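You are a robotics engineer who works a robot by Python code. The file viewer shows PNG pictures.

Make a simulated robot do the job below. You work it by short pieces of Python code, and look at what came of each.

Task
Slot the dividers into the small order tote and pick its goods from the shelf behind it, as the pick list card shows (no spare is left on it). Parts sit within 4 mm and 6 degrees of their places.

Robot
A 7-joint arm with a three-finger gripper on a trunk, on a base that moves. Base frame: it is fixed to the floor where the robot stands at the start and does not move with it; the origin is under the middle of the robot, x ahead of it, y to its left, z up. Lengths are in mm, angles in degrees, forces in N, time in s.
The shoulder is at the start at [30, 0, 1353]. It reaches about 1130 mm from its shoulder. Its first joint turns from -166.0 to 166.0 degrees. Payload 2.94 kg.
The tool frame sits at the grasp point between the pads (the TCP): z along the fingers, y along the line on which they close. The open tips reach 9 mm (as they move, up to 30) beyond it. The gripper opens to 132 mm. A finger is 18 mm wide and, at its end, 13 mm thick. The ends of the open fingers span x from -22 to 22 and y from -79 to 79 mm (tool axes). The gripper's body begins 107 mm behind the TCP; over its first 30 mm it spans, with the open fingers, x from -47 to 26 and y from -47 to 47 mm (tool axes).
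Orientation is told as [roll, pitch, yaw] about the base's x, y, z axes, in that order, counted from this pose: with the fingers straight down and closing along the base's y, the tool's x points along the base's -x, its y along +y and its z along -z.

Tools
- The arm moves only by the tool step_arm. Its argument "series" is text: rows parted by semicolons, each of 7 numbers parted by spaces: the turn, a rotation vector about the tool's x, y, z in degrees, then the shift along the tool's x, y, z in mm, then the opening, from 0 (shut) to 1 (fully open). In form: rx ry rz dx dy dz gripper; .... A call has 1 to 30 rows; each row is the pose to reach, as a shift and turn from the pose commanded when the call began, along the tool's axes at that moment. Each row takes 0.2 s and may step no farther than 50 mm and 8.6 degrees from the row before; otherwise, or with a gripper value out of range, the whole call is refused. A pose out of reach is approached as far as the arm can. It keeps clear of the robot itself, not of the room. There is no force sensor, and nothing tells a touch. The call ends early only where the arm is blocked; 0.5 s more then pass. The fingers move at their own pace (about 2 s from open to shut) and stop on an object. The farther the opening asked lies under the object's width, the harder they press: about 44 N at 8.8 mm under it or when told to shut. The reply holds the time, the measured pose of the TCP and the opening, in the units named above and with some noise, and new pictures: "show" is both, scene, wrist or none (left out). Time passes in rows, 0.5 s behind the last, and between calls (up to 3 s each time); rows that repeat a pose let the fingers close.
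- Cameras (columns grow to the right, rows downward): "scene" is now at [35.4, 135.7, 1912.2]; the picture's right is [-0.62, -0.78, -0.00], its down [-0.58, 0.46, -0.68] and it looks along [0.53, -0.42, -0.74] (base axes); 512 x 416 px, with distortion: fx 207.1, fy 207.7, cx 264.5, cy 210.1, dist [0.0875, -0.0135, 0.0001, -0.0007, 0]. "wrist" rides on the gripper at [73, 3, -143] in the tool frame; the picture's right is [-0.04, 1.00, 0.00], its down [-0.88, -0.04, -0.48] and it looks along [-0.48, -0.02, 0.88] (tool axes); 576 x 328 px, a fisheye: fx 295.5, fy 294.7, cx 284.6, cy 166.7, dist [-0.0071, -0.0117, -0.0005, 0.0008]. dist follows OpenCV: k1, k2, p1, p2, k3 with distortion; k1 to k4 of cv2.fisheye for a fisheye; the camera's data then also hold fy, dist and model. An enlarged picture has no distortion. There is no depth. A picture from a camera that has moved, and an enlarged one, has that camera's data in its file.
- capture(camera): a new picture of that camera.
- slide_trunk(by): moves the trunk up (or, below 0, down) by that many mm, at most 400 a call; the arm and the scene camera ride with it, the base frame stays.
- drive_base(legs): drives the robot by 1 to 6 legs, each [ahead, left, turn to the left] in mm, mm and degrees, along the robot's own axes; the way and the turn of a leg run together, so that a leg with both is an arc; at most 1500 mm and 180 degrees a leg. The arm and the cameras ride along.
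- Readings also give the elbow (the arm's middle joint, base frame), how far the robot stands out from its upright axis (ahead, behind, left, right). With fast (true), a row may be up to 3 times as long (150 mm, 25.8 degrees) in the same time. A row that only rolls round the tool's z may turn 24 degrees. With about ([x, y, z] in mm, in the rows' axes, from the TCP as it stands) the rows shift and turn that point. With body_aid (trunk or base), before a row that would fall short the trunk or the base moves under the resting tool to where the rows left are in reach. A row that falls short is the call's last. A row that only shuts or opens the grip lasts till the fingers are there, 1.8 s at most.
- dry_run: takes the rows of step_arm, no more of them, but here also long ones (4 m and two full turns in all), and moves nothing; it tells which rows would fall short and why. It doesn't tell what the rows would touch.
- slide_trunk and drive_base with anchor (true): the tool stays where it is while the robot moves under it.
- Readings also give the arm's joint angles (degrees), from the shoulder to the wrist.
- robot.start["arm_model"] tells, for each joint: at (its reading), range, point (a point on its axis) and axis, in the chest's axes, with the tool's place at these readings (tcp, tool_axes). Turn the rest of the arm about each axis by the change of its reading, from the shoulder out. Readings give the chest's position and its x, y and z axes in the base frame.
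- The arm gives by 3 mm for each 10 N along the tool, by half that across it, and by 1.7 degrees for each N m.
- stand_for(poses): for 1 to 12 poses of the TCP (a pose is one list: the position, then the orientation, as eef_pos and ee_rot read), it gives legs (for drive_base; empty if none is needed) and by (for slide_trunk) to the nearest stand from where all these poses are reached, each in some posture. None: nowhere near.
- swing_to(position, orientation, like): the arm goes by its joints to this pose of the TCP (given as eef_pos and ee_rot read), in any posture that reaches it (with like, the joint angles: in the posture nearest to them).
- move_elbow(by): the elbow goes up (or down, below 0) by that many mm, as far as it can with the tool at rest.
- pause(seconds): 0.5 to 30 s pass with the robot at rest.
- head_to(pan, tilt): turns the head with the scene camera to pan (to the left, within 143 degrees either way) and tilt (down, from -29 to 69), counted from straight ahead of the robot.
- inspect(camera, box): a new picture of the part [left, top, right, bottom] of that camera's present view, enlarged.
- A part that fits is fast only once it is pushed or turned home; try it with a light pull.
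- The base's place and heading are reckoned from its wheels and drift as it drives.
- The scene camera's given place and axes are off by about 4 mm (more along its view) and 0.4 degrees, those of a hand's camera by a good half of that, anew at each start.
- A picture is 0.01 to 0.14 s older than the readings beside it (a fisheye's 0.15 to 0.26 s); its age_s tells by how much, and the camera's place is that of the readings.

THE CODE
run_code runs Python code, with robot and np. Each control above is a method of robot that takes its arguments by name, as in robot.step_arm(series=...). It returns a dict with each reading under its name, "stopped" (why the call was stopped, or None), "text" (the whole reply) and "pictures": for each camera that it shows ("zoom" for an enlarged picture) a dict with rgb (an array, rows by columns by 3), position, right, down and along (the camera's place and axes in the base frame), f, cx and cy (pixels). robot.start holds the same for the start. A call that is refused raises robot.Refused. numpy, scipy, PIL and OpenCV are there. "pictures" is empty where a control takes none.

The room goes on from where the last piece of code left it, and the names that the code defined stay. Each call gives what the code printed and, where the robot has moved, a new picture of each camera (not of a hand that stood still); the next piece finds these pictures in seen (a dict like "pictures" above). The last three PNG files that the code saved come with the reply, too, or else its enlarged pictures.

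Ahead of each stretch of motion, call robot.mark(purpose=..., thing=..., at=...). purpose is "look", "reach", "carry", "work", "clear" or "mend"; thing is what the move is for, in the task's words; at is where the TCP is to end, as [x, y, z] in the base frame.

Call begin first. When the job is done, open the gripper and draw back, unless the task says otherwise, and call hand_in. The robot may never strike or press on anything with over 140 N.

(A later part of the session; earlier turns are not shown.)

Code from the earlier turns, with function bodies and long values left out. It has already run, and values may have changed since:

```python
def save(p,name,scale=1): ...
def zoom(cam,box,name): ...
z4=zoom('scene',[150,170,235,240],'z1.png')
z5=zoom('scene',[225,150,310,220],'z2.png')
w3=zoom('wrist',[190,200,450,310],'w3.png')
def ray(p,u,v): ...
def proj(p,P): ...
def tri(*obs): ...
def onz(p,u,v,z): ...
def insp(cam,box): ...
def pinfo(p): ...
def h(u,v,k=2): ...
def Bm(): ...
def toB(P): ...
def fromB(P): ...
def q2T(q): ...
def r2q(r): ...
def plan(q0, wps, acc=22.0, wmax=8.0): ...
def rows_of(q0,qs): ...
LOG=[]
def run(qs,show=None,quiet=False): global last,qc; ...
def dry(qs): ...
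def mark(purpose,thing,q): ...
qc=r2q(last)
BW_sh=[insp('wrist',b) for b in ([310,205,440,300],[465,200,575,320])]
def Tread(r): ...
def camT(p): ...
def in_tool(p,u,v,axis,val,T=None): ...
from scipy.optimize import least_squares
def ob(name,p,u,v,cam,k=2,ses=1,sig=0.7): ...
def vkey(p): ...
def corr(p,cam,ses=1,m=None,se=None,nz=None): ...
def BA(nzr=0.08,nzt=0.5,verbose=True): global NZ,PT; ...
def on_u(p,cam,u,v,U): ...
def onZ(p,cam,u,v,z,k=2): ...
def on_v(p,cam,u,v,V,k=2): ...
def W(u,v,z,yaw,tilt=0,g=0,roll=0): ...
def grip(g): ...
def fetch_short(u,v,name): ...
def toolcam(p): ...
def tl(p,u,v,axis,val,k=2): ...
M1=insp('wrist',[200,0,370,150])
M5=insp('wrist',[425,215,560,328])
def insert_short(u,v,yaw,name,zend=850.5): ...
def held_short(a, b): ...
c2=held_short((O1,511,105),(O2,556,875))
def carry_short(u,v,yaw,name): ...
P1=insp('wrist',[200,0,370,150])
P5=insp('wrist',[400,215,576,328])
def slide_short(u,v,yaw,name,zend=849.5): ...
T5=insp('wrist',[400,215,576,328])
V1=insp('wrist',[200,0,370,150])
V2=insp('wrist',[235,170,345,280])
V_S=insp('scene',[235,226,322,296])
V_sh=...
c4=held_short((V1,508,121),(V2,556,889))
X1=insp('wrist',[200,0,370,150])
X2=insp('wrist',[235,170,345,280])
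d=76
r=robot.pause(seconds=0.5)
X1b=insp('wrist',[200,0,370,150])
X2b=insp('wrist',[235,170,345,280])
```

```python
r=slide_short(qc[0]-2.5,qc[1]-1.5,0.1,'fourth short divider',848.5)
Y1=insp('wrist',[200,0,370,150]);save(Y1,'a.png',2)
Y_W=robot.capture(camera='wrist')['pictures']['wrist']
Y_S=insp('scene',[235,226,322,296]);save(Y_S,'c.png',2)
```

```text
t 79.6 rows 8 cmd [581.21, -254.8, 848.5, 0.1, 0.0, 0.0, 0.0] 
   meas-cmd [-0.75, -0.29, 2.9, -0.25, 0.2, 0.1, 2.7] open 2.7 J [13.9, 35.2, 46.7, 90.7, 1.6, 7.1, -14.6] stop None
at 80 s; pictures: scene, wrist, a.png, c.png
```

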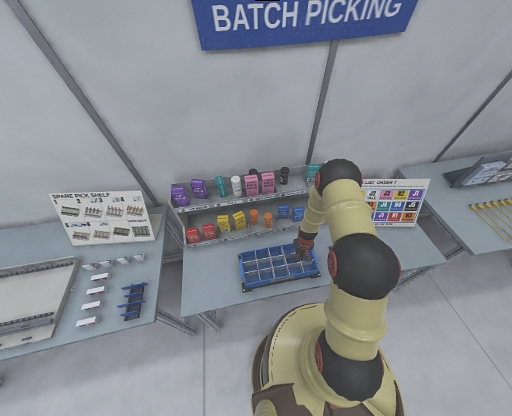

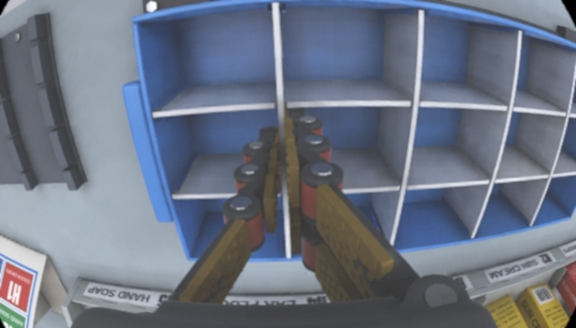

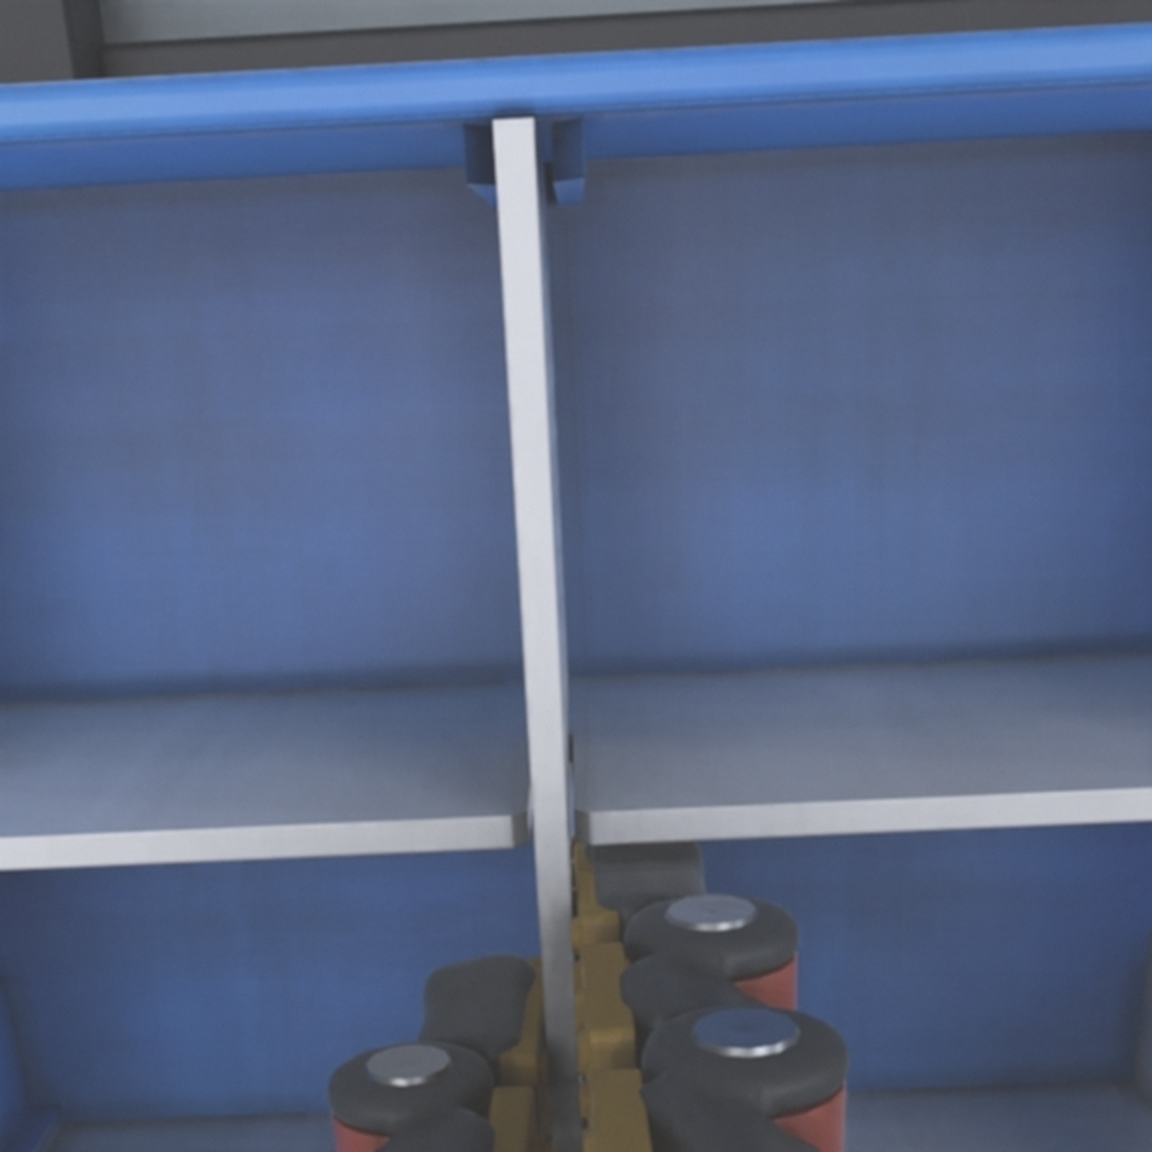

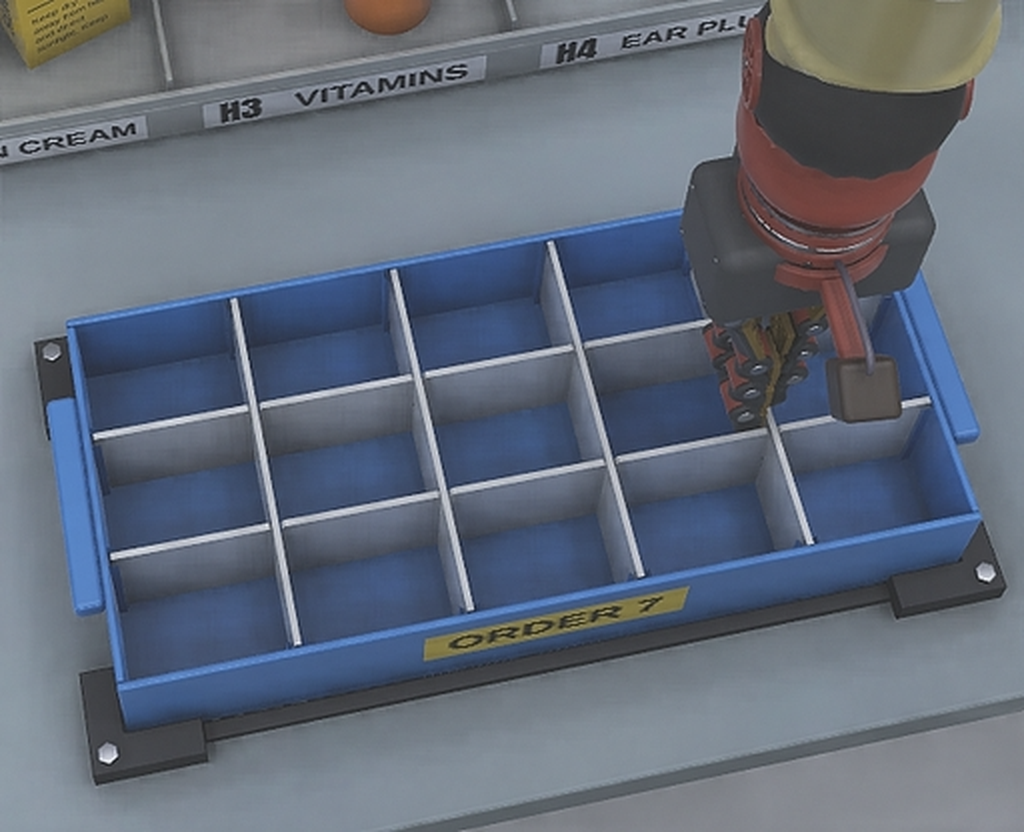

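```python
for i,n in zip(range(3),'abc'): save(V_sh[i],n+'.png',2)
```

```text
at 80 s; pictures: a.png, b.png, c.png
```

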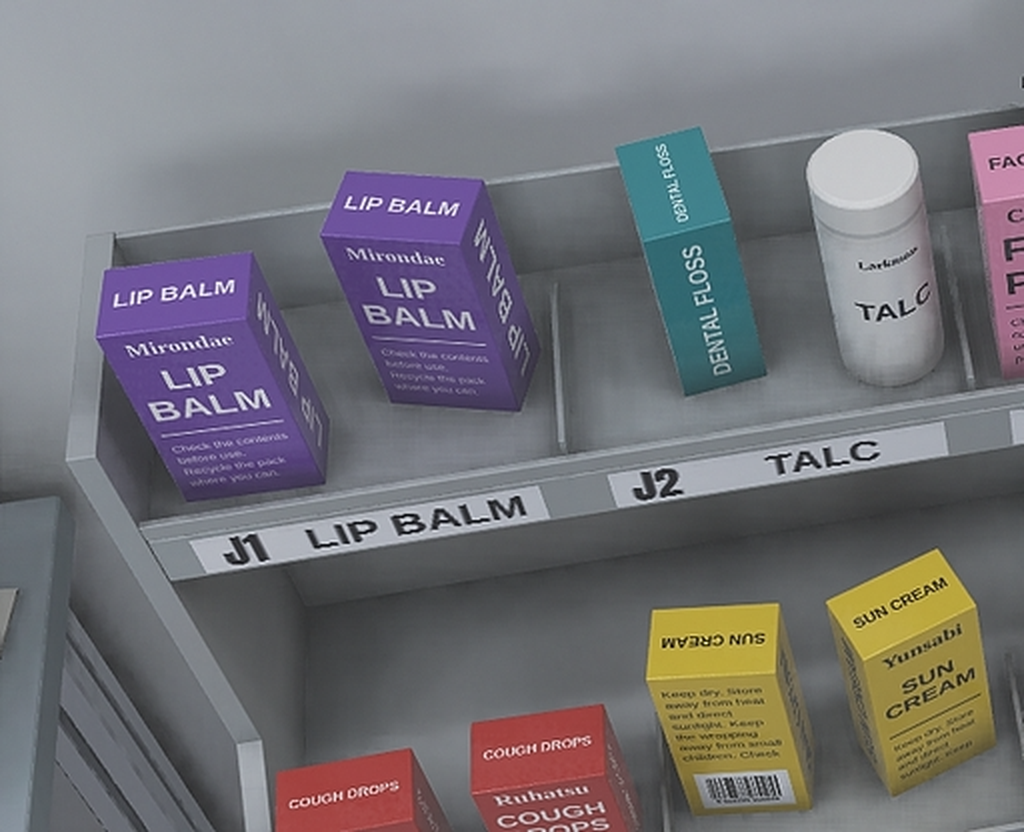

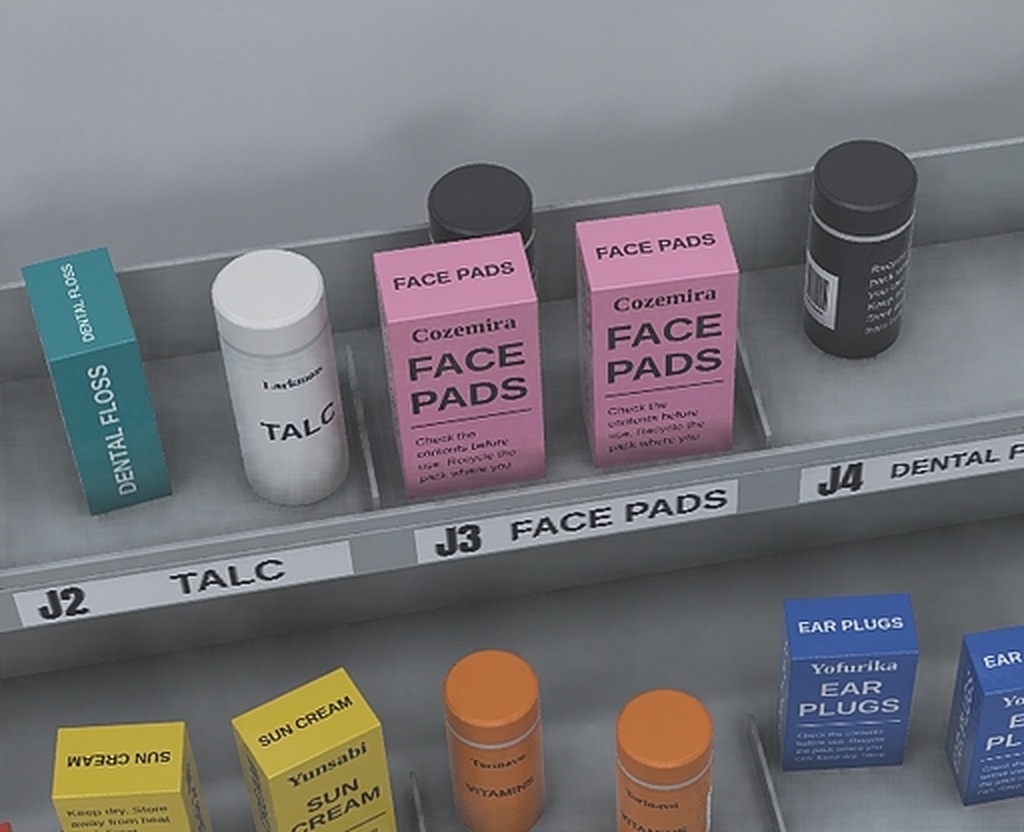

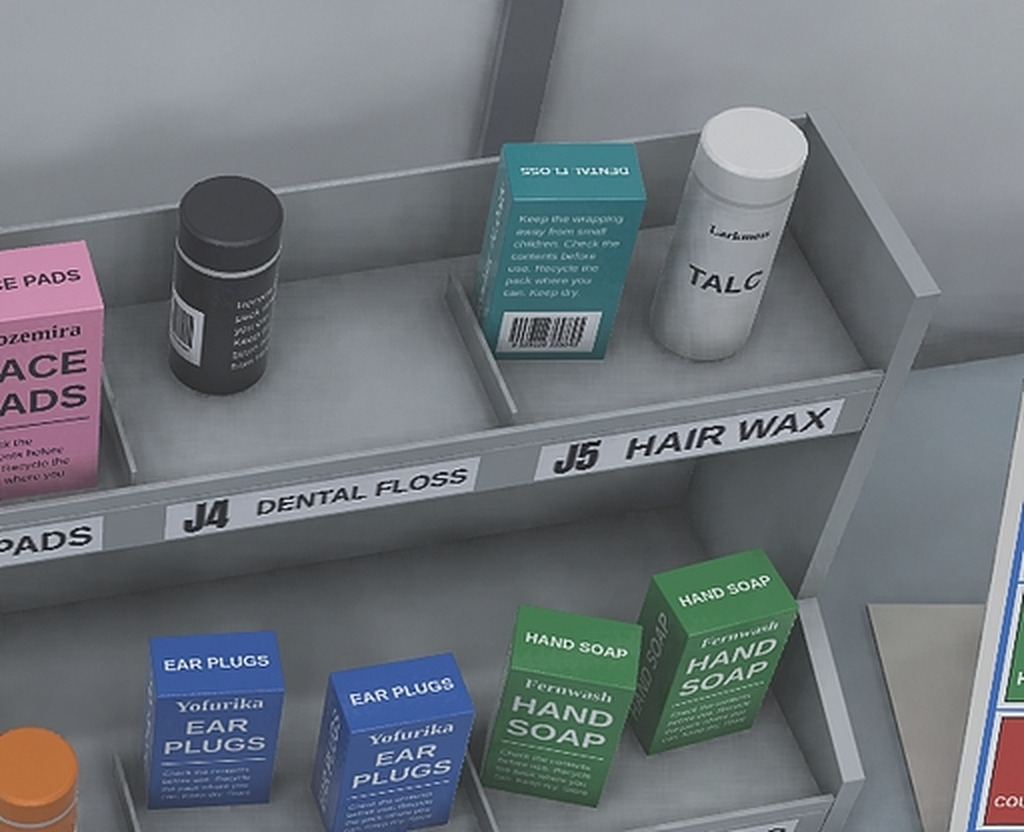

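```python
save(V_sh[3],'a.png',2);save(V_sh[4],'b.png',2);save(BW_sh[0],'c.png',2)
```

```text
at 80 s; pictures: a.png, b.png, c.png
```

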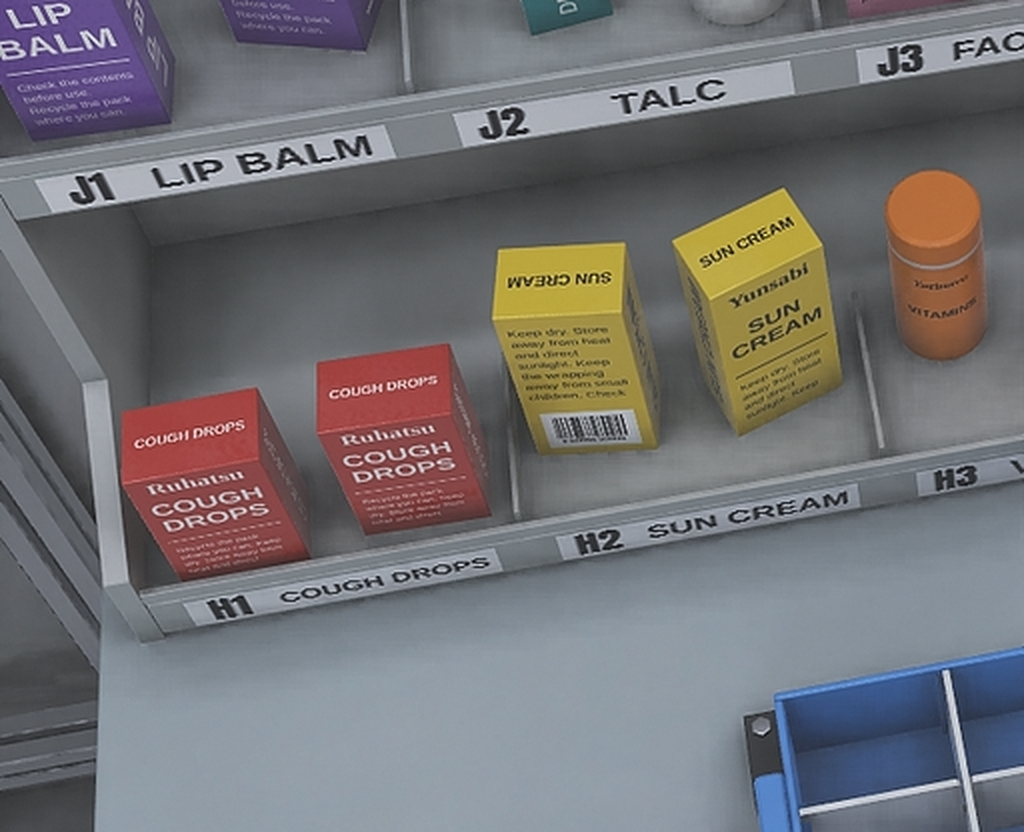

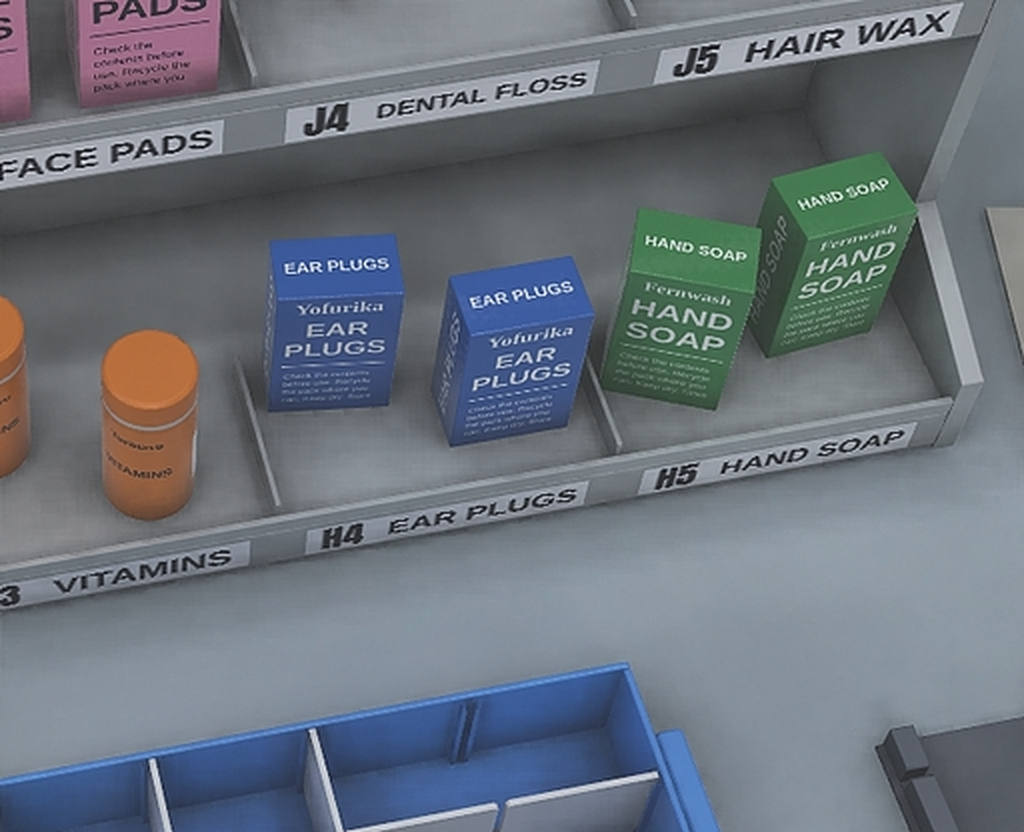

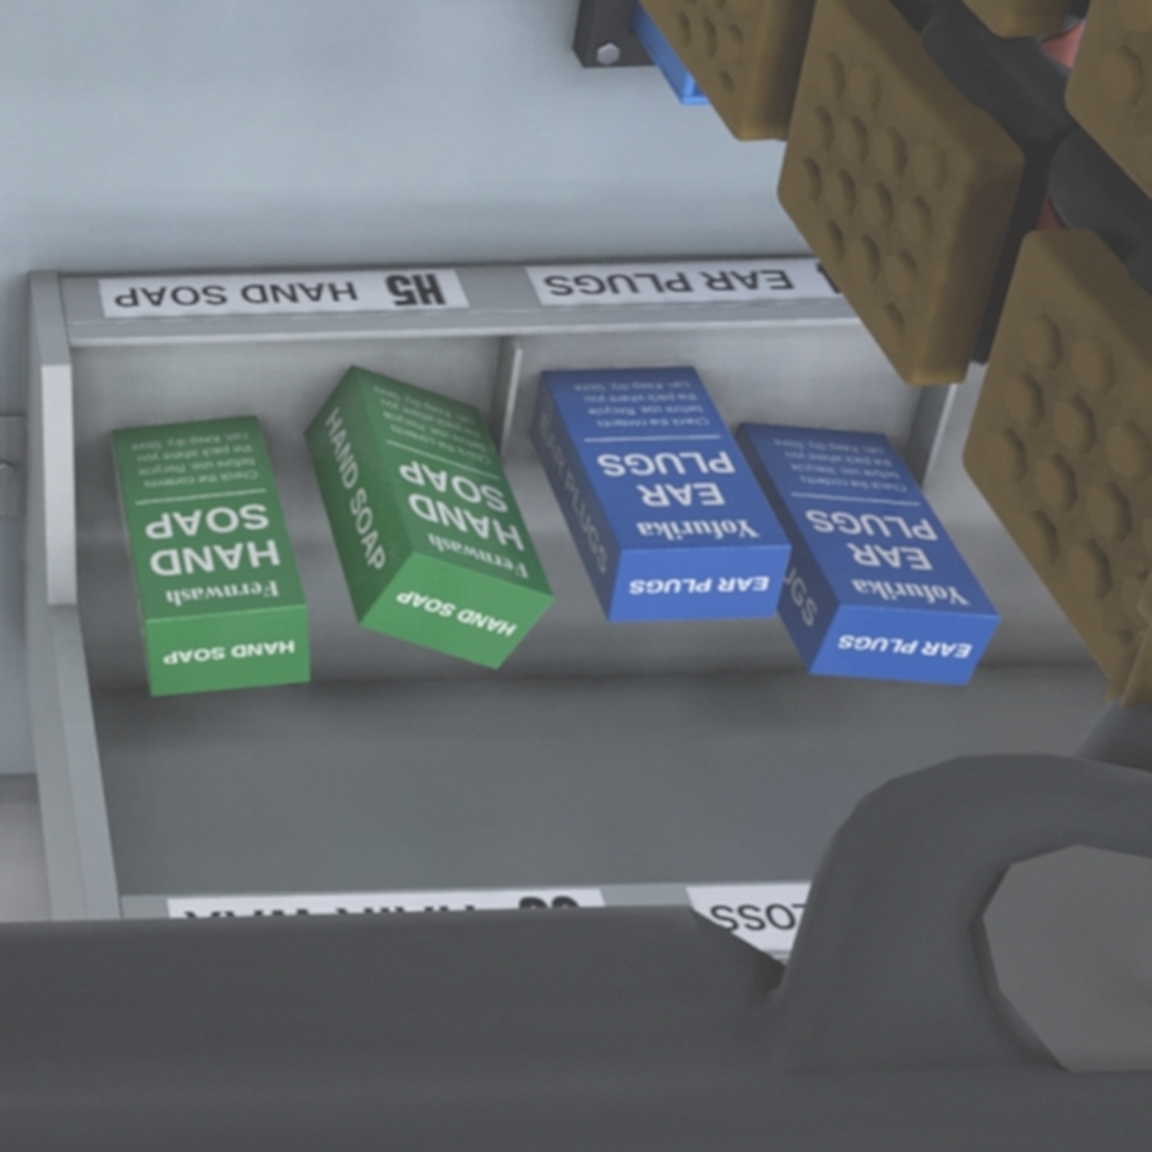

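```python
save(BW_sh[1],'a.png',2);save(P5,'b.png',2);save(T5,'c.png',2)
```

```text
at 80 s; pictures: a.png, b.png, c.png
```

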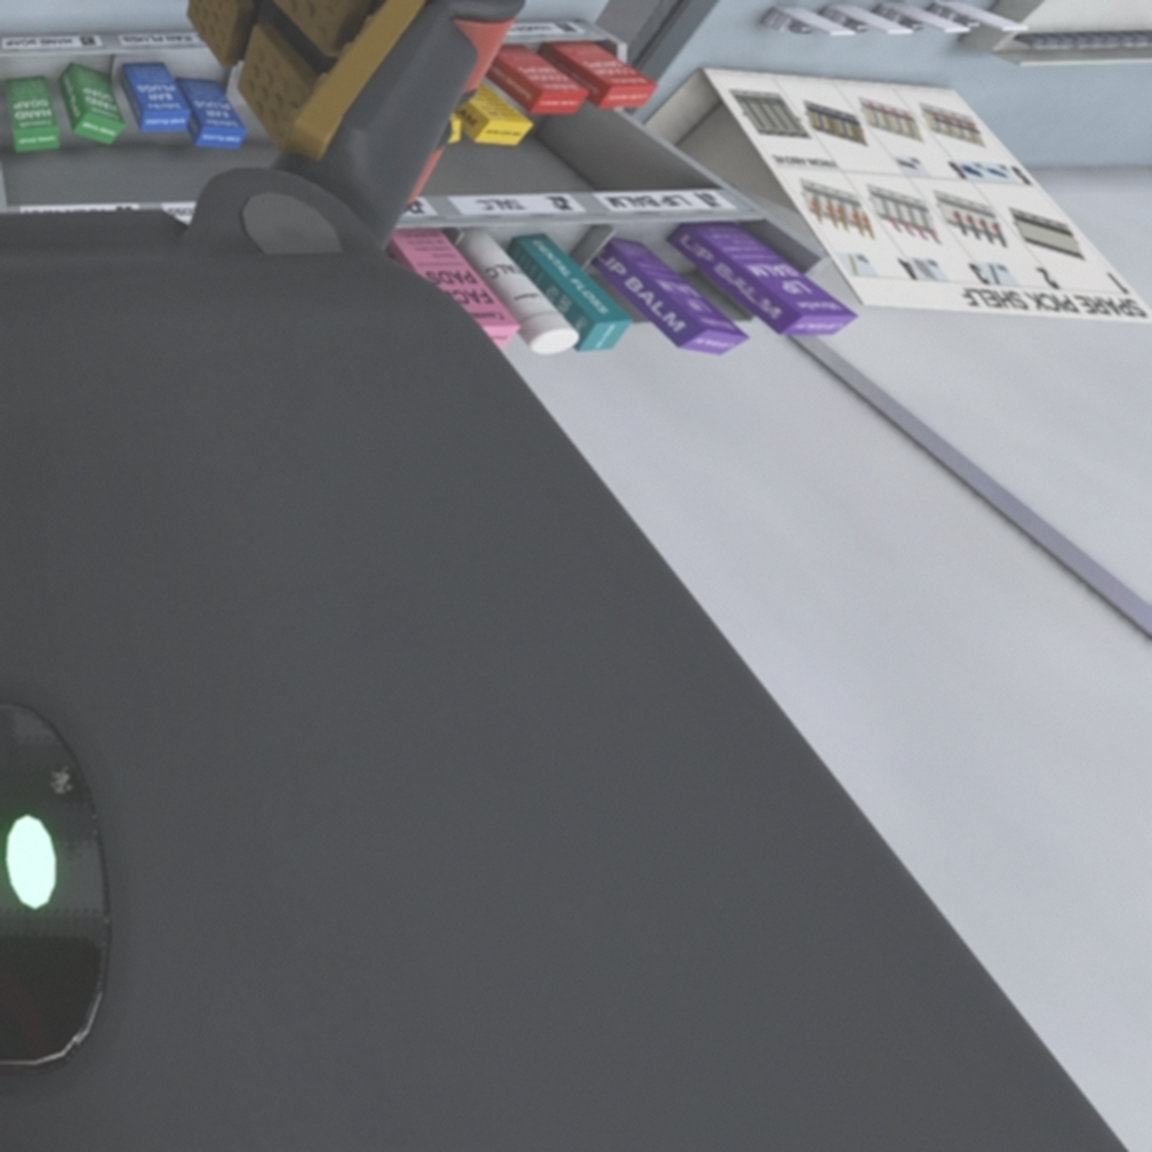

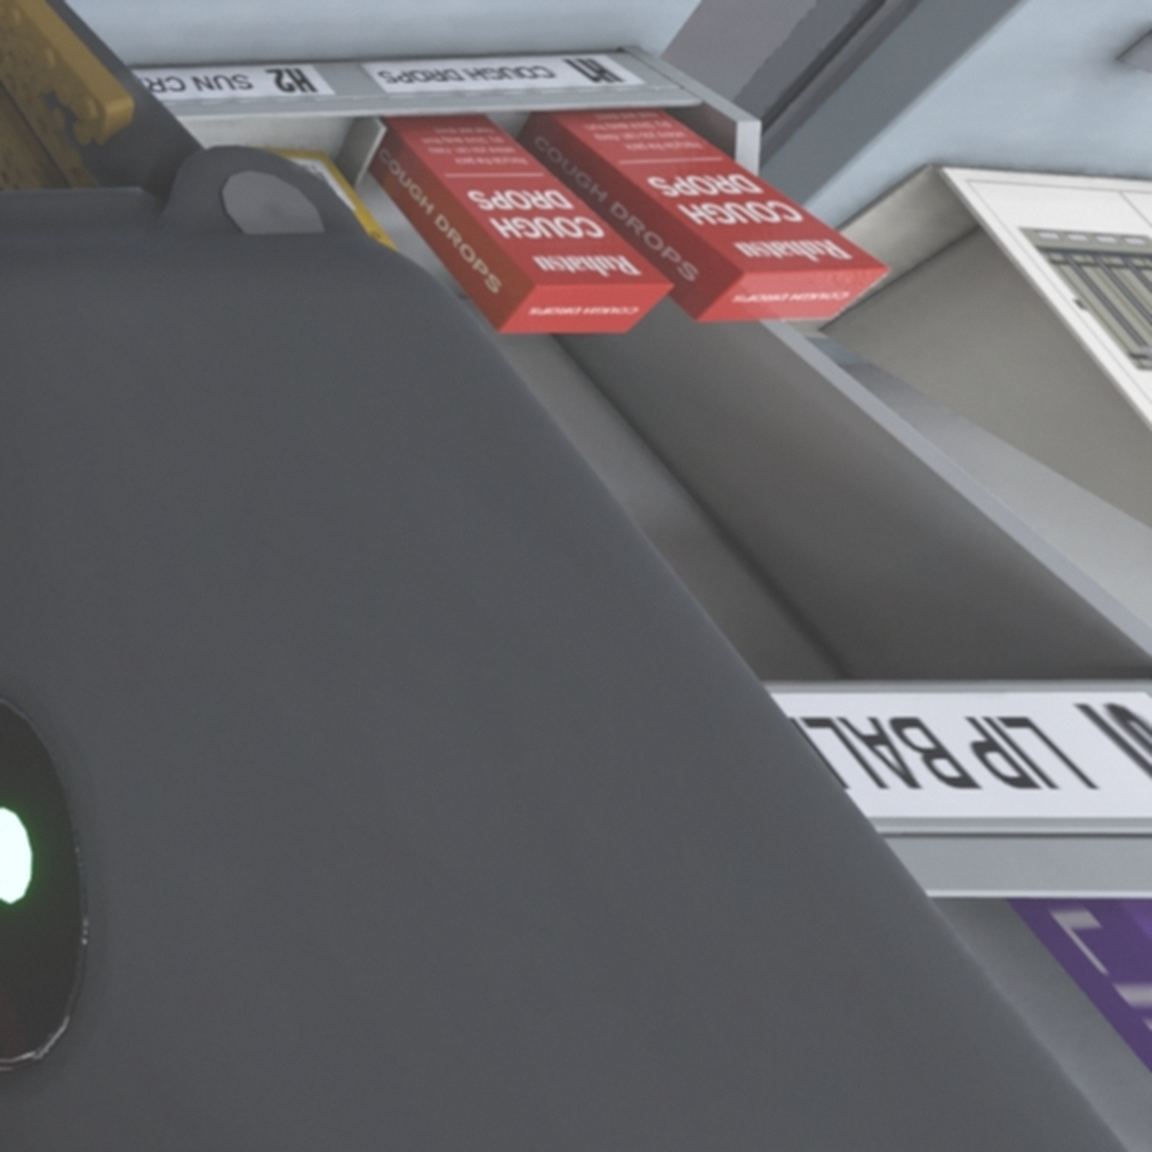

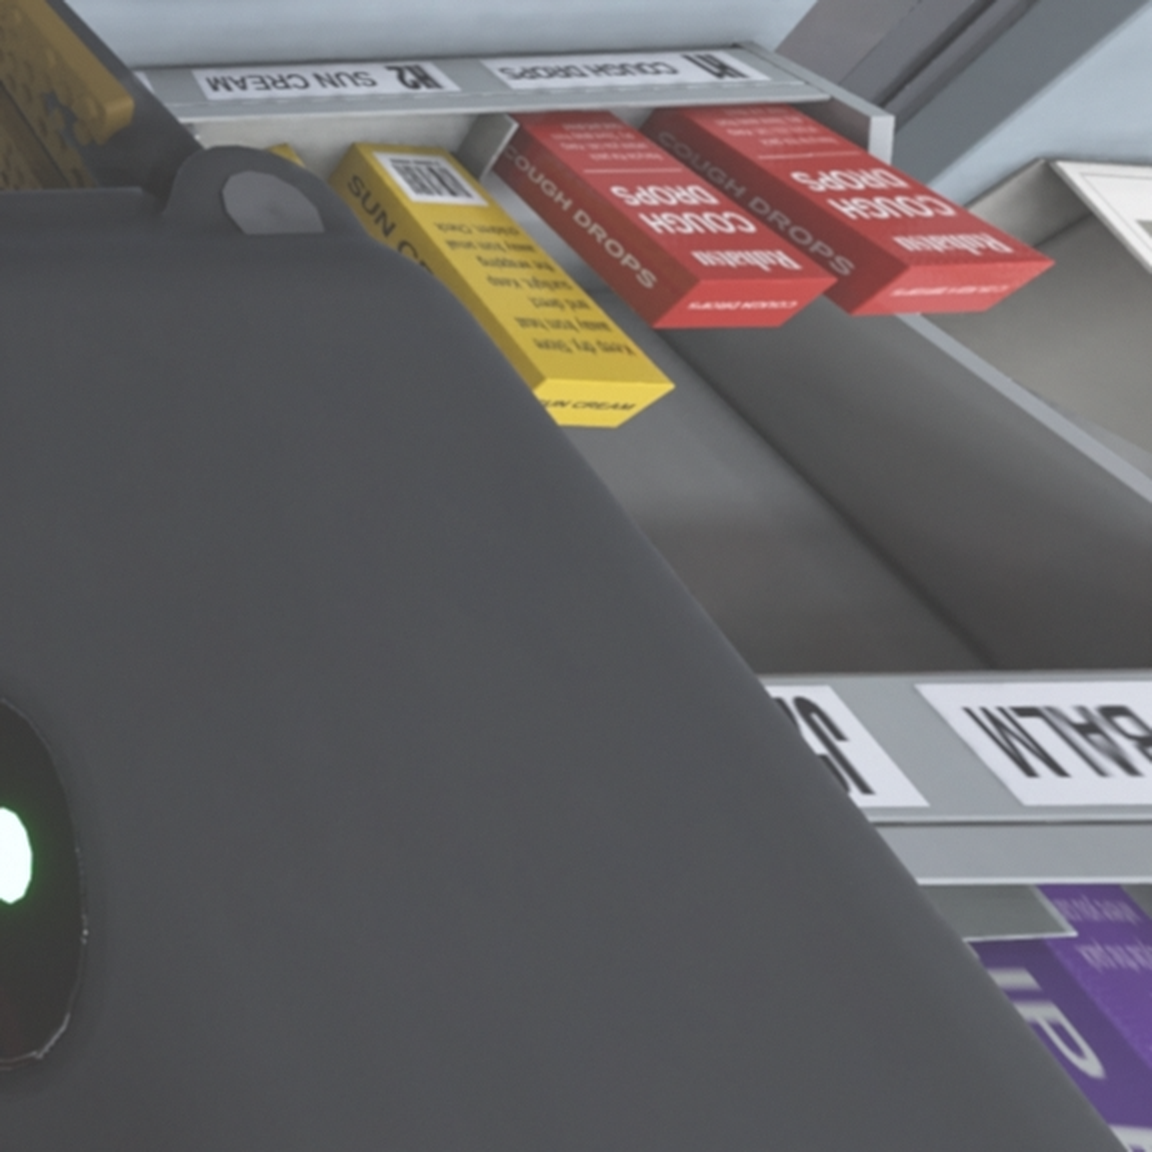

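```python
BA(verbose=False)
BO=[] # (item, corner, corrected pic, u, v)
_cc={}
def cp(p,cam,ses=1):
    k=id(p)
    if k not in _cc: _cc[k]=corr(p,cam,ses)
    return _cc[k]
def bo(item,p,cam,d,k=2,ses=1):
    for c,(u,v) in d.items(): BO.append((item,c,cp(p,cam,ses),*h(u,v,k)))
a,b,c,d_,e=V_sh
bo('lip1',a,'s',dict(tBL=(105,270),tBR=(250,252),tFR=(246,317),tFL=(96,336),bFL=(187,501),bFR=(324,484)))
bo('lip2',a,'s',dict(tBL=(346,171),tBR=(485,180),tFR=(461,245),tFL=(320,235),bFL=(391,403),bFR=(521,411)))
bo('floss1',a,'s',dict(tBL=(616,147),tBR=(700,127),tFR=(730,219),tFL=(644,240),bFL=(686,394),bFR=(767,376)))
bo('face1',b,'s',dict(tBL=(373,252),tBR=(520,233),tFR=(536,300),tFL=(386,321)))
bo('face2',b,'s',dict(tBL=(575,223),tBR=(721,205),tFR=(739,272),tFL=(592,291),bFL=(594,469),bFR=(731,451)))
bo('floss2',c,'s',dict(tBL=(504,143),tBR=(635,144),tFR=(646,199),tFL=(512,199),bFL=(494,360),bFR=(604,359)))
bo('cough1',d_,'s',dict(tBL=(121,409),tBR=(257,388),tFR=(264,459),tFL=(123,481)))
bo('cough2',d_,'s',dict(tBL=(316,363),tBR=(448,343),tFR=(453,413),tFL=(318,433),bFL=(366,535),bFR=(490,516)))
bo('sun1',d_,'s',dict(tBL=(498,249),tBR=(625,242),tFR=(623,313),tFL=(492,320),bFL=(538,455),bFR=(658,448)))
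bo('sun2',d_,'s',dict(tBL=(672,241),tBR=(783,187),tFR=(823,247),tFL=(709,301),bFL=(740,436),bFR=(843,385)))
bo('ear1',e,'s',dict(tBL=(270,240),tBR=(394,234),tFR=(404,292),tFL=(277,298),bFL=(269,411),bFR=(388,405)))
bo('ear2',e,'s',dict(tBL=(450,277),tBR=(571,256),tFR=(594,313),tFL=(471,335),bFL=(450,446),bFR=(566,426)))
bo('soap1',e,'s',dict(tBL=(639,208),tBR=(761,228),tFR=(756,291),tFL=(632,271),bFL=(601,389),bFR=(716,409)))
bo('soap2',e,'s',dict(tBL=(772,178),tBR=(880,153),tFR=(917,209),tFL=(806,235),bFL=(767,357),bFR=(871,333)))
w=BW_sh[0]
bo('soap2',w,'w',dict(tFR=(147,620),tFL=(307,604),tBL=(309,680),tBR=(152,696),bFR=(111,430),bFL=(257,416)))
bo('soap1',w,'w',dict(tFR=(413,553),tFL=(553,597),tBL=(498,668),tBR=(360,624),bFR=(353,365),bBR=(304,433)))
bo('ear2',w,'w',dict(tFR=(622,548),tFL=(790,544),tBL=(776,617),tBR=(610,620),bFR=(541,371),bFL=(692,366)))
bo('ear1',w,'w',dict(tFR=(843,604),tFL=(999,617),tBL=(966,684),tBR=(810,672),bFR=(741,423),bFL=(884,433)))
bo('cough1',M5,'w',dict(tFL=(839,631),tFR=(609,635),tBR=(547,714),tBL=(761,709)))
bo('cough1',P5,'w',dict(tFL=(890,269),tFR=(746,271),tBR=(697,322)))
bo('cough2',P5,'w',dict(tFL=(674,284),tFR=(537,285),tBR=(498,333),tBL=(626,333)))
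bo('cough2',T5,'w',dict(tFL=(836,279),tFR=(699,280),tBR=(652,327),tBL=(779,326)))
bo('sun1',T5,'w',dict(tFL=(675,385),tFR=(546,379),tBL=(614,427),bFR=(355,142),bFL=(447,148)))
w=BW_sh[1]
bo('lip1',w,'w',dict(tFL=(858,315),tFR=(801,315),tBR=(783,334),tBL=(838,333)))
bo('lip2',w,'w',dict(tFL=(748,337),tFR=(707,331),tBR=(680,347),tBL=(720,354)))
bo('floss1',w,'w',dict(tFL=(631,320),tFR=(595,321),tBR=(579,350),tBL=(613,348)))
bo('lip1',z4,'s',dict(tBL=(55,166),tBR=(123,153),tFR=(127,185),tFL=(56,199),bFL=(103,280),bFR=(165,262)),1,0)
bo('lip2',z4,'s',dict(tBL=(160,114),tBR=(224,109),tFR=(223,139),tFL=(156,142),bFL=(191,223),bFR=(252,218)),1,0)
bo('floss1',z4,'s',dict(tBL=(284,88),tBR=(321,74),tFR=(344,112),tFL=(306,126),bFL=(330,199),bFR=(364,186)),1,0)
bo('face1',z5,'s',dict(tBL=(5,178),tBR=(68,159),tFR=(81,188),tFL=(17,207)),1,0)
bo('face2',z5,'s',dict(tBL=(91,153),tBR=(153,137),tFR=(167,165),tFL=(104,182)),1,0)
bo('floss2',z5,'s',dict(tBL=(320,80),tBR=(374,72),tFR=(383,93),tFL=(327,101),bFL=(327,174),bFR=(377,166)),1,0)
UP={'lip1','lip2','floss1','floss2','face1','face2','talc1','talc2','wax1','wax2'}
def corner(it,c):
    u,v,yaw,wd,dp,ht,zf=it
    a=np.radians(yaw);x=(-0.5 if c[1]=='F' else 0.5)*dp;y=(0.5 if c[2]=='L' else -0.5)*wd
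    return np.array([u+x*np.cos(a)-y*np.sin(a),v+x*np.sin(a)+y*np.cos(a),zf+(ht if c[0]=='t' else 0)])
def fitboxes():
    items=sorted({o[0] for o in BO});kinds=sorted({i[:-1] for i in items})
    def unpack(x):
        out={}
        for i,n in enumerate(items):
            k=kinds.index(n[:-1]);wd,dp,ht=x[2+3*len(items)+3*k:][:3]
            if n=='floss1': wd,dp=dp,wd
            out[n]=np.array([*x[2+3*i:5+3*i],wd,dp,ht,x[1] if n in UP else x[0]])
        return out
    x0=[812,1040]
    for n in items:
        o=[o for o in BO if o[0]==n and o[1][0]=='t'][:4];P=np.mean([toB(onz(q[2],q[3],q[4],1135 if n in UP else 915)) for q in o],0);x0+=[P[0],P[1],0]
    x0+=[55,35,100]*len(kinds)
    def res(x):
        I=unpack(x);return np.concatenate([proj(o[2],fromB(corner(I[o[0]],o[1])))[0]-np.array(o[3:5]) for o in BO])
    s=least_squares(res,np.array(x0,float),loss='soft_l1');print('rms',np.sqrt(np.mean(s.fun**2)).round(2))
    for o,e in zip(BO,s.fun.reshape(-1,2)):
        if np.abs(e).max()>3: print('big',o[0],o[1],e)
    return unpack(s.x)
IT=fitboxes()
for n,v in IT.items(): print(n,v,'top',(v[5]+v[6]).round(1))
def T3(*obs):
    X,e=tri(*[(cp(p,cam,ses),*h(u,v,k)) for p,cam,ses,u,v,k in obs]);return toB(X),e
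print('talc1',T3((V_sh[0],'s',1,862,168,2),(z4,'s',0,402,81,1),(BW_sh[1],'w',1,554,341,2)))
print('wax2',T3((V_sh[2],'s',1,231,211,2),(z5,'s',0,211,121,1)))
print('talc2',T3((V_sh[2],'s',1,754,142,2),(z5,'s',0,422,65,1)))
print('vit1',T3((V_sh[3],'s',1,932,208,2),(z5,'s',0,80,377,1),(w3,'w',0,353,326,1)))
print('vit2',T3((V_sh[4],'s',1,150,369,2),(z5,'s',0,161,381,1),(w3,'w',0,313,301,1)))
print('J1 label TR',T3((V_sh[0],'s',1,541,486,2),(T5,'w',1,1024,805,2)),'BR',T3((V_sh[0],'s',1,549,517,2),(T5,'w',1,915,684,2)))
print('H1 label TR',T3((V_sh[3],'s',1,495,548,2),(T5,'w',1,508,89,2)),'side wall front top',T3((V_sh[3],'s',1,128,583,2),(M5,'w',1,645,390,2)))
```

```text
cost 26.3 n 160
w [0.07, -0.15, -0.13, 0.92, 0.53, 0.54] [0.1, 0.09, 0.1, 0.7, 1.13, 1.73]
s [-0.03, -0.11, -0.07, -1.0, 0.88, -5.29] [0.13, 0.12, 0.1, 2.31, 2.45, 2.76]
ses [0.88, -1.03, -0.25]
rms 0.93
big floss2 bFL [-6.6 -1.4]
big lip1 tBL [-1.2  4.7]
big lip1 tFR [ 0.  -4.5]
big lip1 bFL [-3.3  0. ]
big lip2 tFR [-1.4 -3.1]
big floss2 bFL [-3.2  1.5]
cough1 [821.2 299.9   0.9  60.9  39.4  96.2 816.3] top 912.4
cough2 [827.9 211.4  -0.9  60.9  39.4  96.2 816.3] top 912.4
ear1 [ 878.8 -238.6   -7.9   62.8   36.8   98.9  816.3] top 915.2
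ear2 [ 842.8 -323.7    0.6   62.8   36.8   98.9  816.3] top 915.2
face1 [ 917.5  -59.1   -0.6   63.7   42.8  113.  1041.8] top 1154.8
face2 [ 917.5 -146.8   -2.    63.7   42.8  113.  1041.8] top 1154.8
floss1 [ 947.9   99.6    8.    36.9   59.4   99.8 1041.8] top 1141.6
floss2 [ 951.3 -408.5  -11.6   59.4   36.9   99.8 1041.8] top 1141.6
lip1 [ 916.6  302.    -1.8   58.7   37.1  108.2 1041.8] top 1150.0
lip2 [ 947.7  210.4  -16.1   58.7   37.1  108.2 1041.8] top 1150.0
soap1 [ 849.8 -415.9  -24.1   60.9   40.7  103.   816.3] top 919.3
soap2 [ 868.5 -501.3    5.4   60.9   40.7  103.   816.3] top 919.3
sun1 [853.3 123.7  -7.5  59.7  40.5 122.3 816.3] top 938.6
sun2 [856.8  35.1  20.   59.7  40.5 122.3 816.3] top 938.6
talc1 (array([ 924.5,   18.8, 1156.2]), [1.0, 1.5, 0.7])
wax2 (array([ 958.1, -250.5, 1140.5]), [0.2, 0.2])
talc2 (array([ 941.6, -486.9, 1152.9]), [0.1, 0.1])
vit1 (array([873.8, -56.9, 919.2]), [1.6, 1.6, 0.6])
vit2 (array([ 833.3, -134.9,  919.3]), [0.9, 0.9, 0.2])
J1 label TR (array([ 880.7,  181.1, 1036.4]), [0.3, 0.3]) BR (array([ 882.1,  183. , 1012.3]), [0.5, 0.5])
H1 label TR (array([794. , 181.7, 808.4]), [0.6, 0.6]) side wall front top (array([792.8, 348.9, 839.1]), [1.4, 1.4])
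at 80 s; pictures: none, as the robot has not moved
```

```python
a,b,c,d_,e=V_sh
print('left wall',[on_v(a,'s',*q,349) for q in [(113,233),(96,458),(260,742)]],[on_v(d_,'s',*q,349) for q in [(106,379),(128,583)]])
print('right wall v', on_u(c,'s',880,372,881), on_u(e,'s',948,400,794))
print('right wall',[on_v(c,'s',*q,-549) for q in [(803,113),(918,297),(797,600),(845,781)]])
print('upper lip top',on_u(a,'s',560,458,881),'band bottom',on_u(a,'s',560,520,881),'lower lip top',on_u(d_,'s',520,524,794))
print('lower divider',[on_v(d_,'s',*q,-10) for q in [(855,292),(882,448)]],'upper divider',[on_v(a,'s',*q,169.5) for q in [(555,280),(563,440)]])
print('back wall top',on_u(a,'s',555,174,1010), 'back foot',onZ(a,'s',600,265,1041.8),onZ(d_,'s',400,205,816.3))
def dia(p,l,r_,z): return np.linalg.norm(onZ(p,'s',*l,z)-onZ(p,'s',*r_,z)).round(1)
print('talc',dia(b,(212,291),(324,287),1155),'wax',dia(c,(179,211),(283,211),1140.5),'vit',dia(d_,(886,210),(979,206),919.3),dia(e,(103,370),(197,368),919.3))
print('talc1',onZ(a,'s',862,168,1155),'bottom',onZ(a,'s',895,388,1041.8),'wax1',onZ(b,'s',480,198,1140.5),'wax bottom',onZ(c,'s',220,394,1041.8),'vit bottoms',onZ(d_,'s',946,360,816.3),onZ(e,'s',150,520,816.3))
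print('held plane now',tl(X1,515,120,2,7),tl(X2,560,889,2,7))
G=[onZ(Y_S,'s',*q,846.5) for q in [(253,407),(418,376),(578,346),(274,524),(445,492),(610,462),(772,430)]];print(G)
print('corners',[onZ(Y_S,'s',*q,848) for q in [(66,323),(980,512),(118,686)]])
print('wrist', [onZ(X1,'w',*q,846.5) for q in [(1146,624),(1116,1042)]],[onZ(P1,'w',*q,846.5) for q in [(1125,1055)]],onZ(M1,'w',586,670,846.5))
dd=np.array([l[1]-l[0] for l in LOG]);print('meas-cmd',np.round(dd.mean(0),2),np.round(dd.std(0),2))
```

```text
left wall [array([1008.1,  349. , 1101.8]), array([ 880.4,  349. , 1099. ]), array([878.7, 349. , 882.1])] [array([880.3, 349. , 881.8]), array([790.6, 349. , 840.2])]
right wall v [ 881.  -549.9 1054.4] [ 794.  -551.5  827.1]
right wall [array([1006. , -549. , 1105.7]), array([ 874.3, -549. , 1109.3]), array([ 874.6, -549. ,  892.9]), array([ 785.6, -549. ,  854.2])]
upper lip top [ 881.   169.1 1053.2] band bottom [ 881.   178.2 1010.9] lower lip top [794.  166.5 825.8]
lower divider [array([799.5, -10. , 967.1]), array([726.9, -10. , 949.4])] upper divider [array([1001.7,  169.5, 1039. ]), array([ 901.3,  169.5, 1041.2])]
back wall top [1010.   156.5 1097.7] back foot [1004.4  147.9 1041.8] [1008.6  218.   816.3]
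talc 47.2 wax 46.3 vit 45.3 45.3
talc1 [ 926.8   19.5 1155. ] bottom [ 901.3   21.1 1041.8] wax1 [ 978.6  -79.4 1140.5] wax bottom [ 940.9 -247.7 1041.8] vit bottoms [852.1 -53.8 816.3] [ 811.9 -130.2  816.3]
held plane now [82.2 -0.8  7. ] [-83.5  -0.5   7. ]
[array([609.9, -23.5, 846.5]), array([ 609.9, -101. ,  846.5]), array([ 609.8, -177.3,  846.5]), array([553.7, -23.1, 846.5]), array([ 553.2, -101. ,  846.5]), array([ 552.2, -177.3,  846.5]), array([ 552.4, -253.7,  846.5])]
corners [array([667.5,  55.2, 848. ]), array([ 496.6, -332.8,  848. ]), array([496.3,  55.1, 848. ])]
wrist [array([ 553.9, -179.8,  846.5]), array([ 610.2, -177.7,  846.5])] [array([611.4, -24.9, 846.5])] [555.  -24.3 846.5]
meas-cmd [-0.8  0.3  1.5 -0.   0.   0.1  2.1] [0.9 0.7 0.9 0.1 0.2 0.2 1.2]
at 80 s; pictures: none, as the robot has not moved
```

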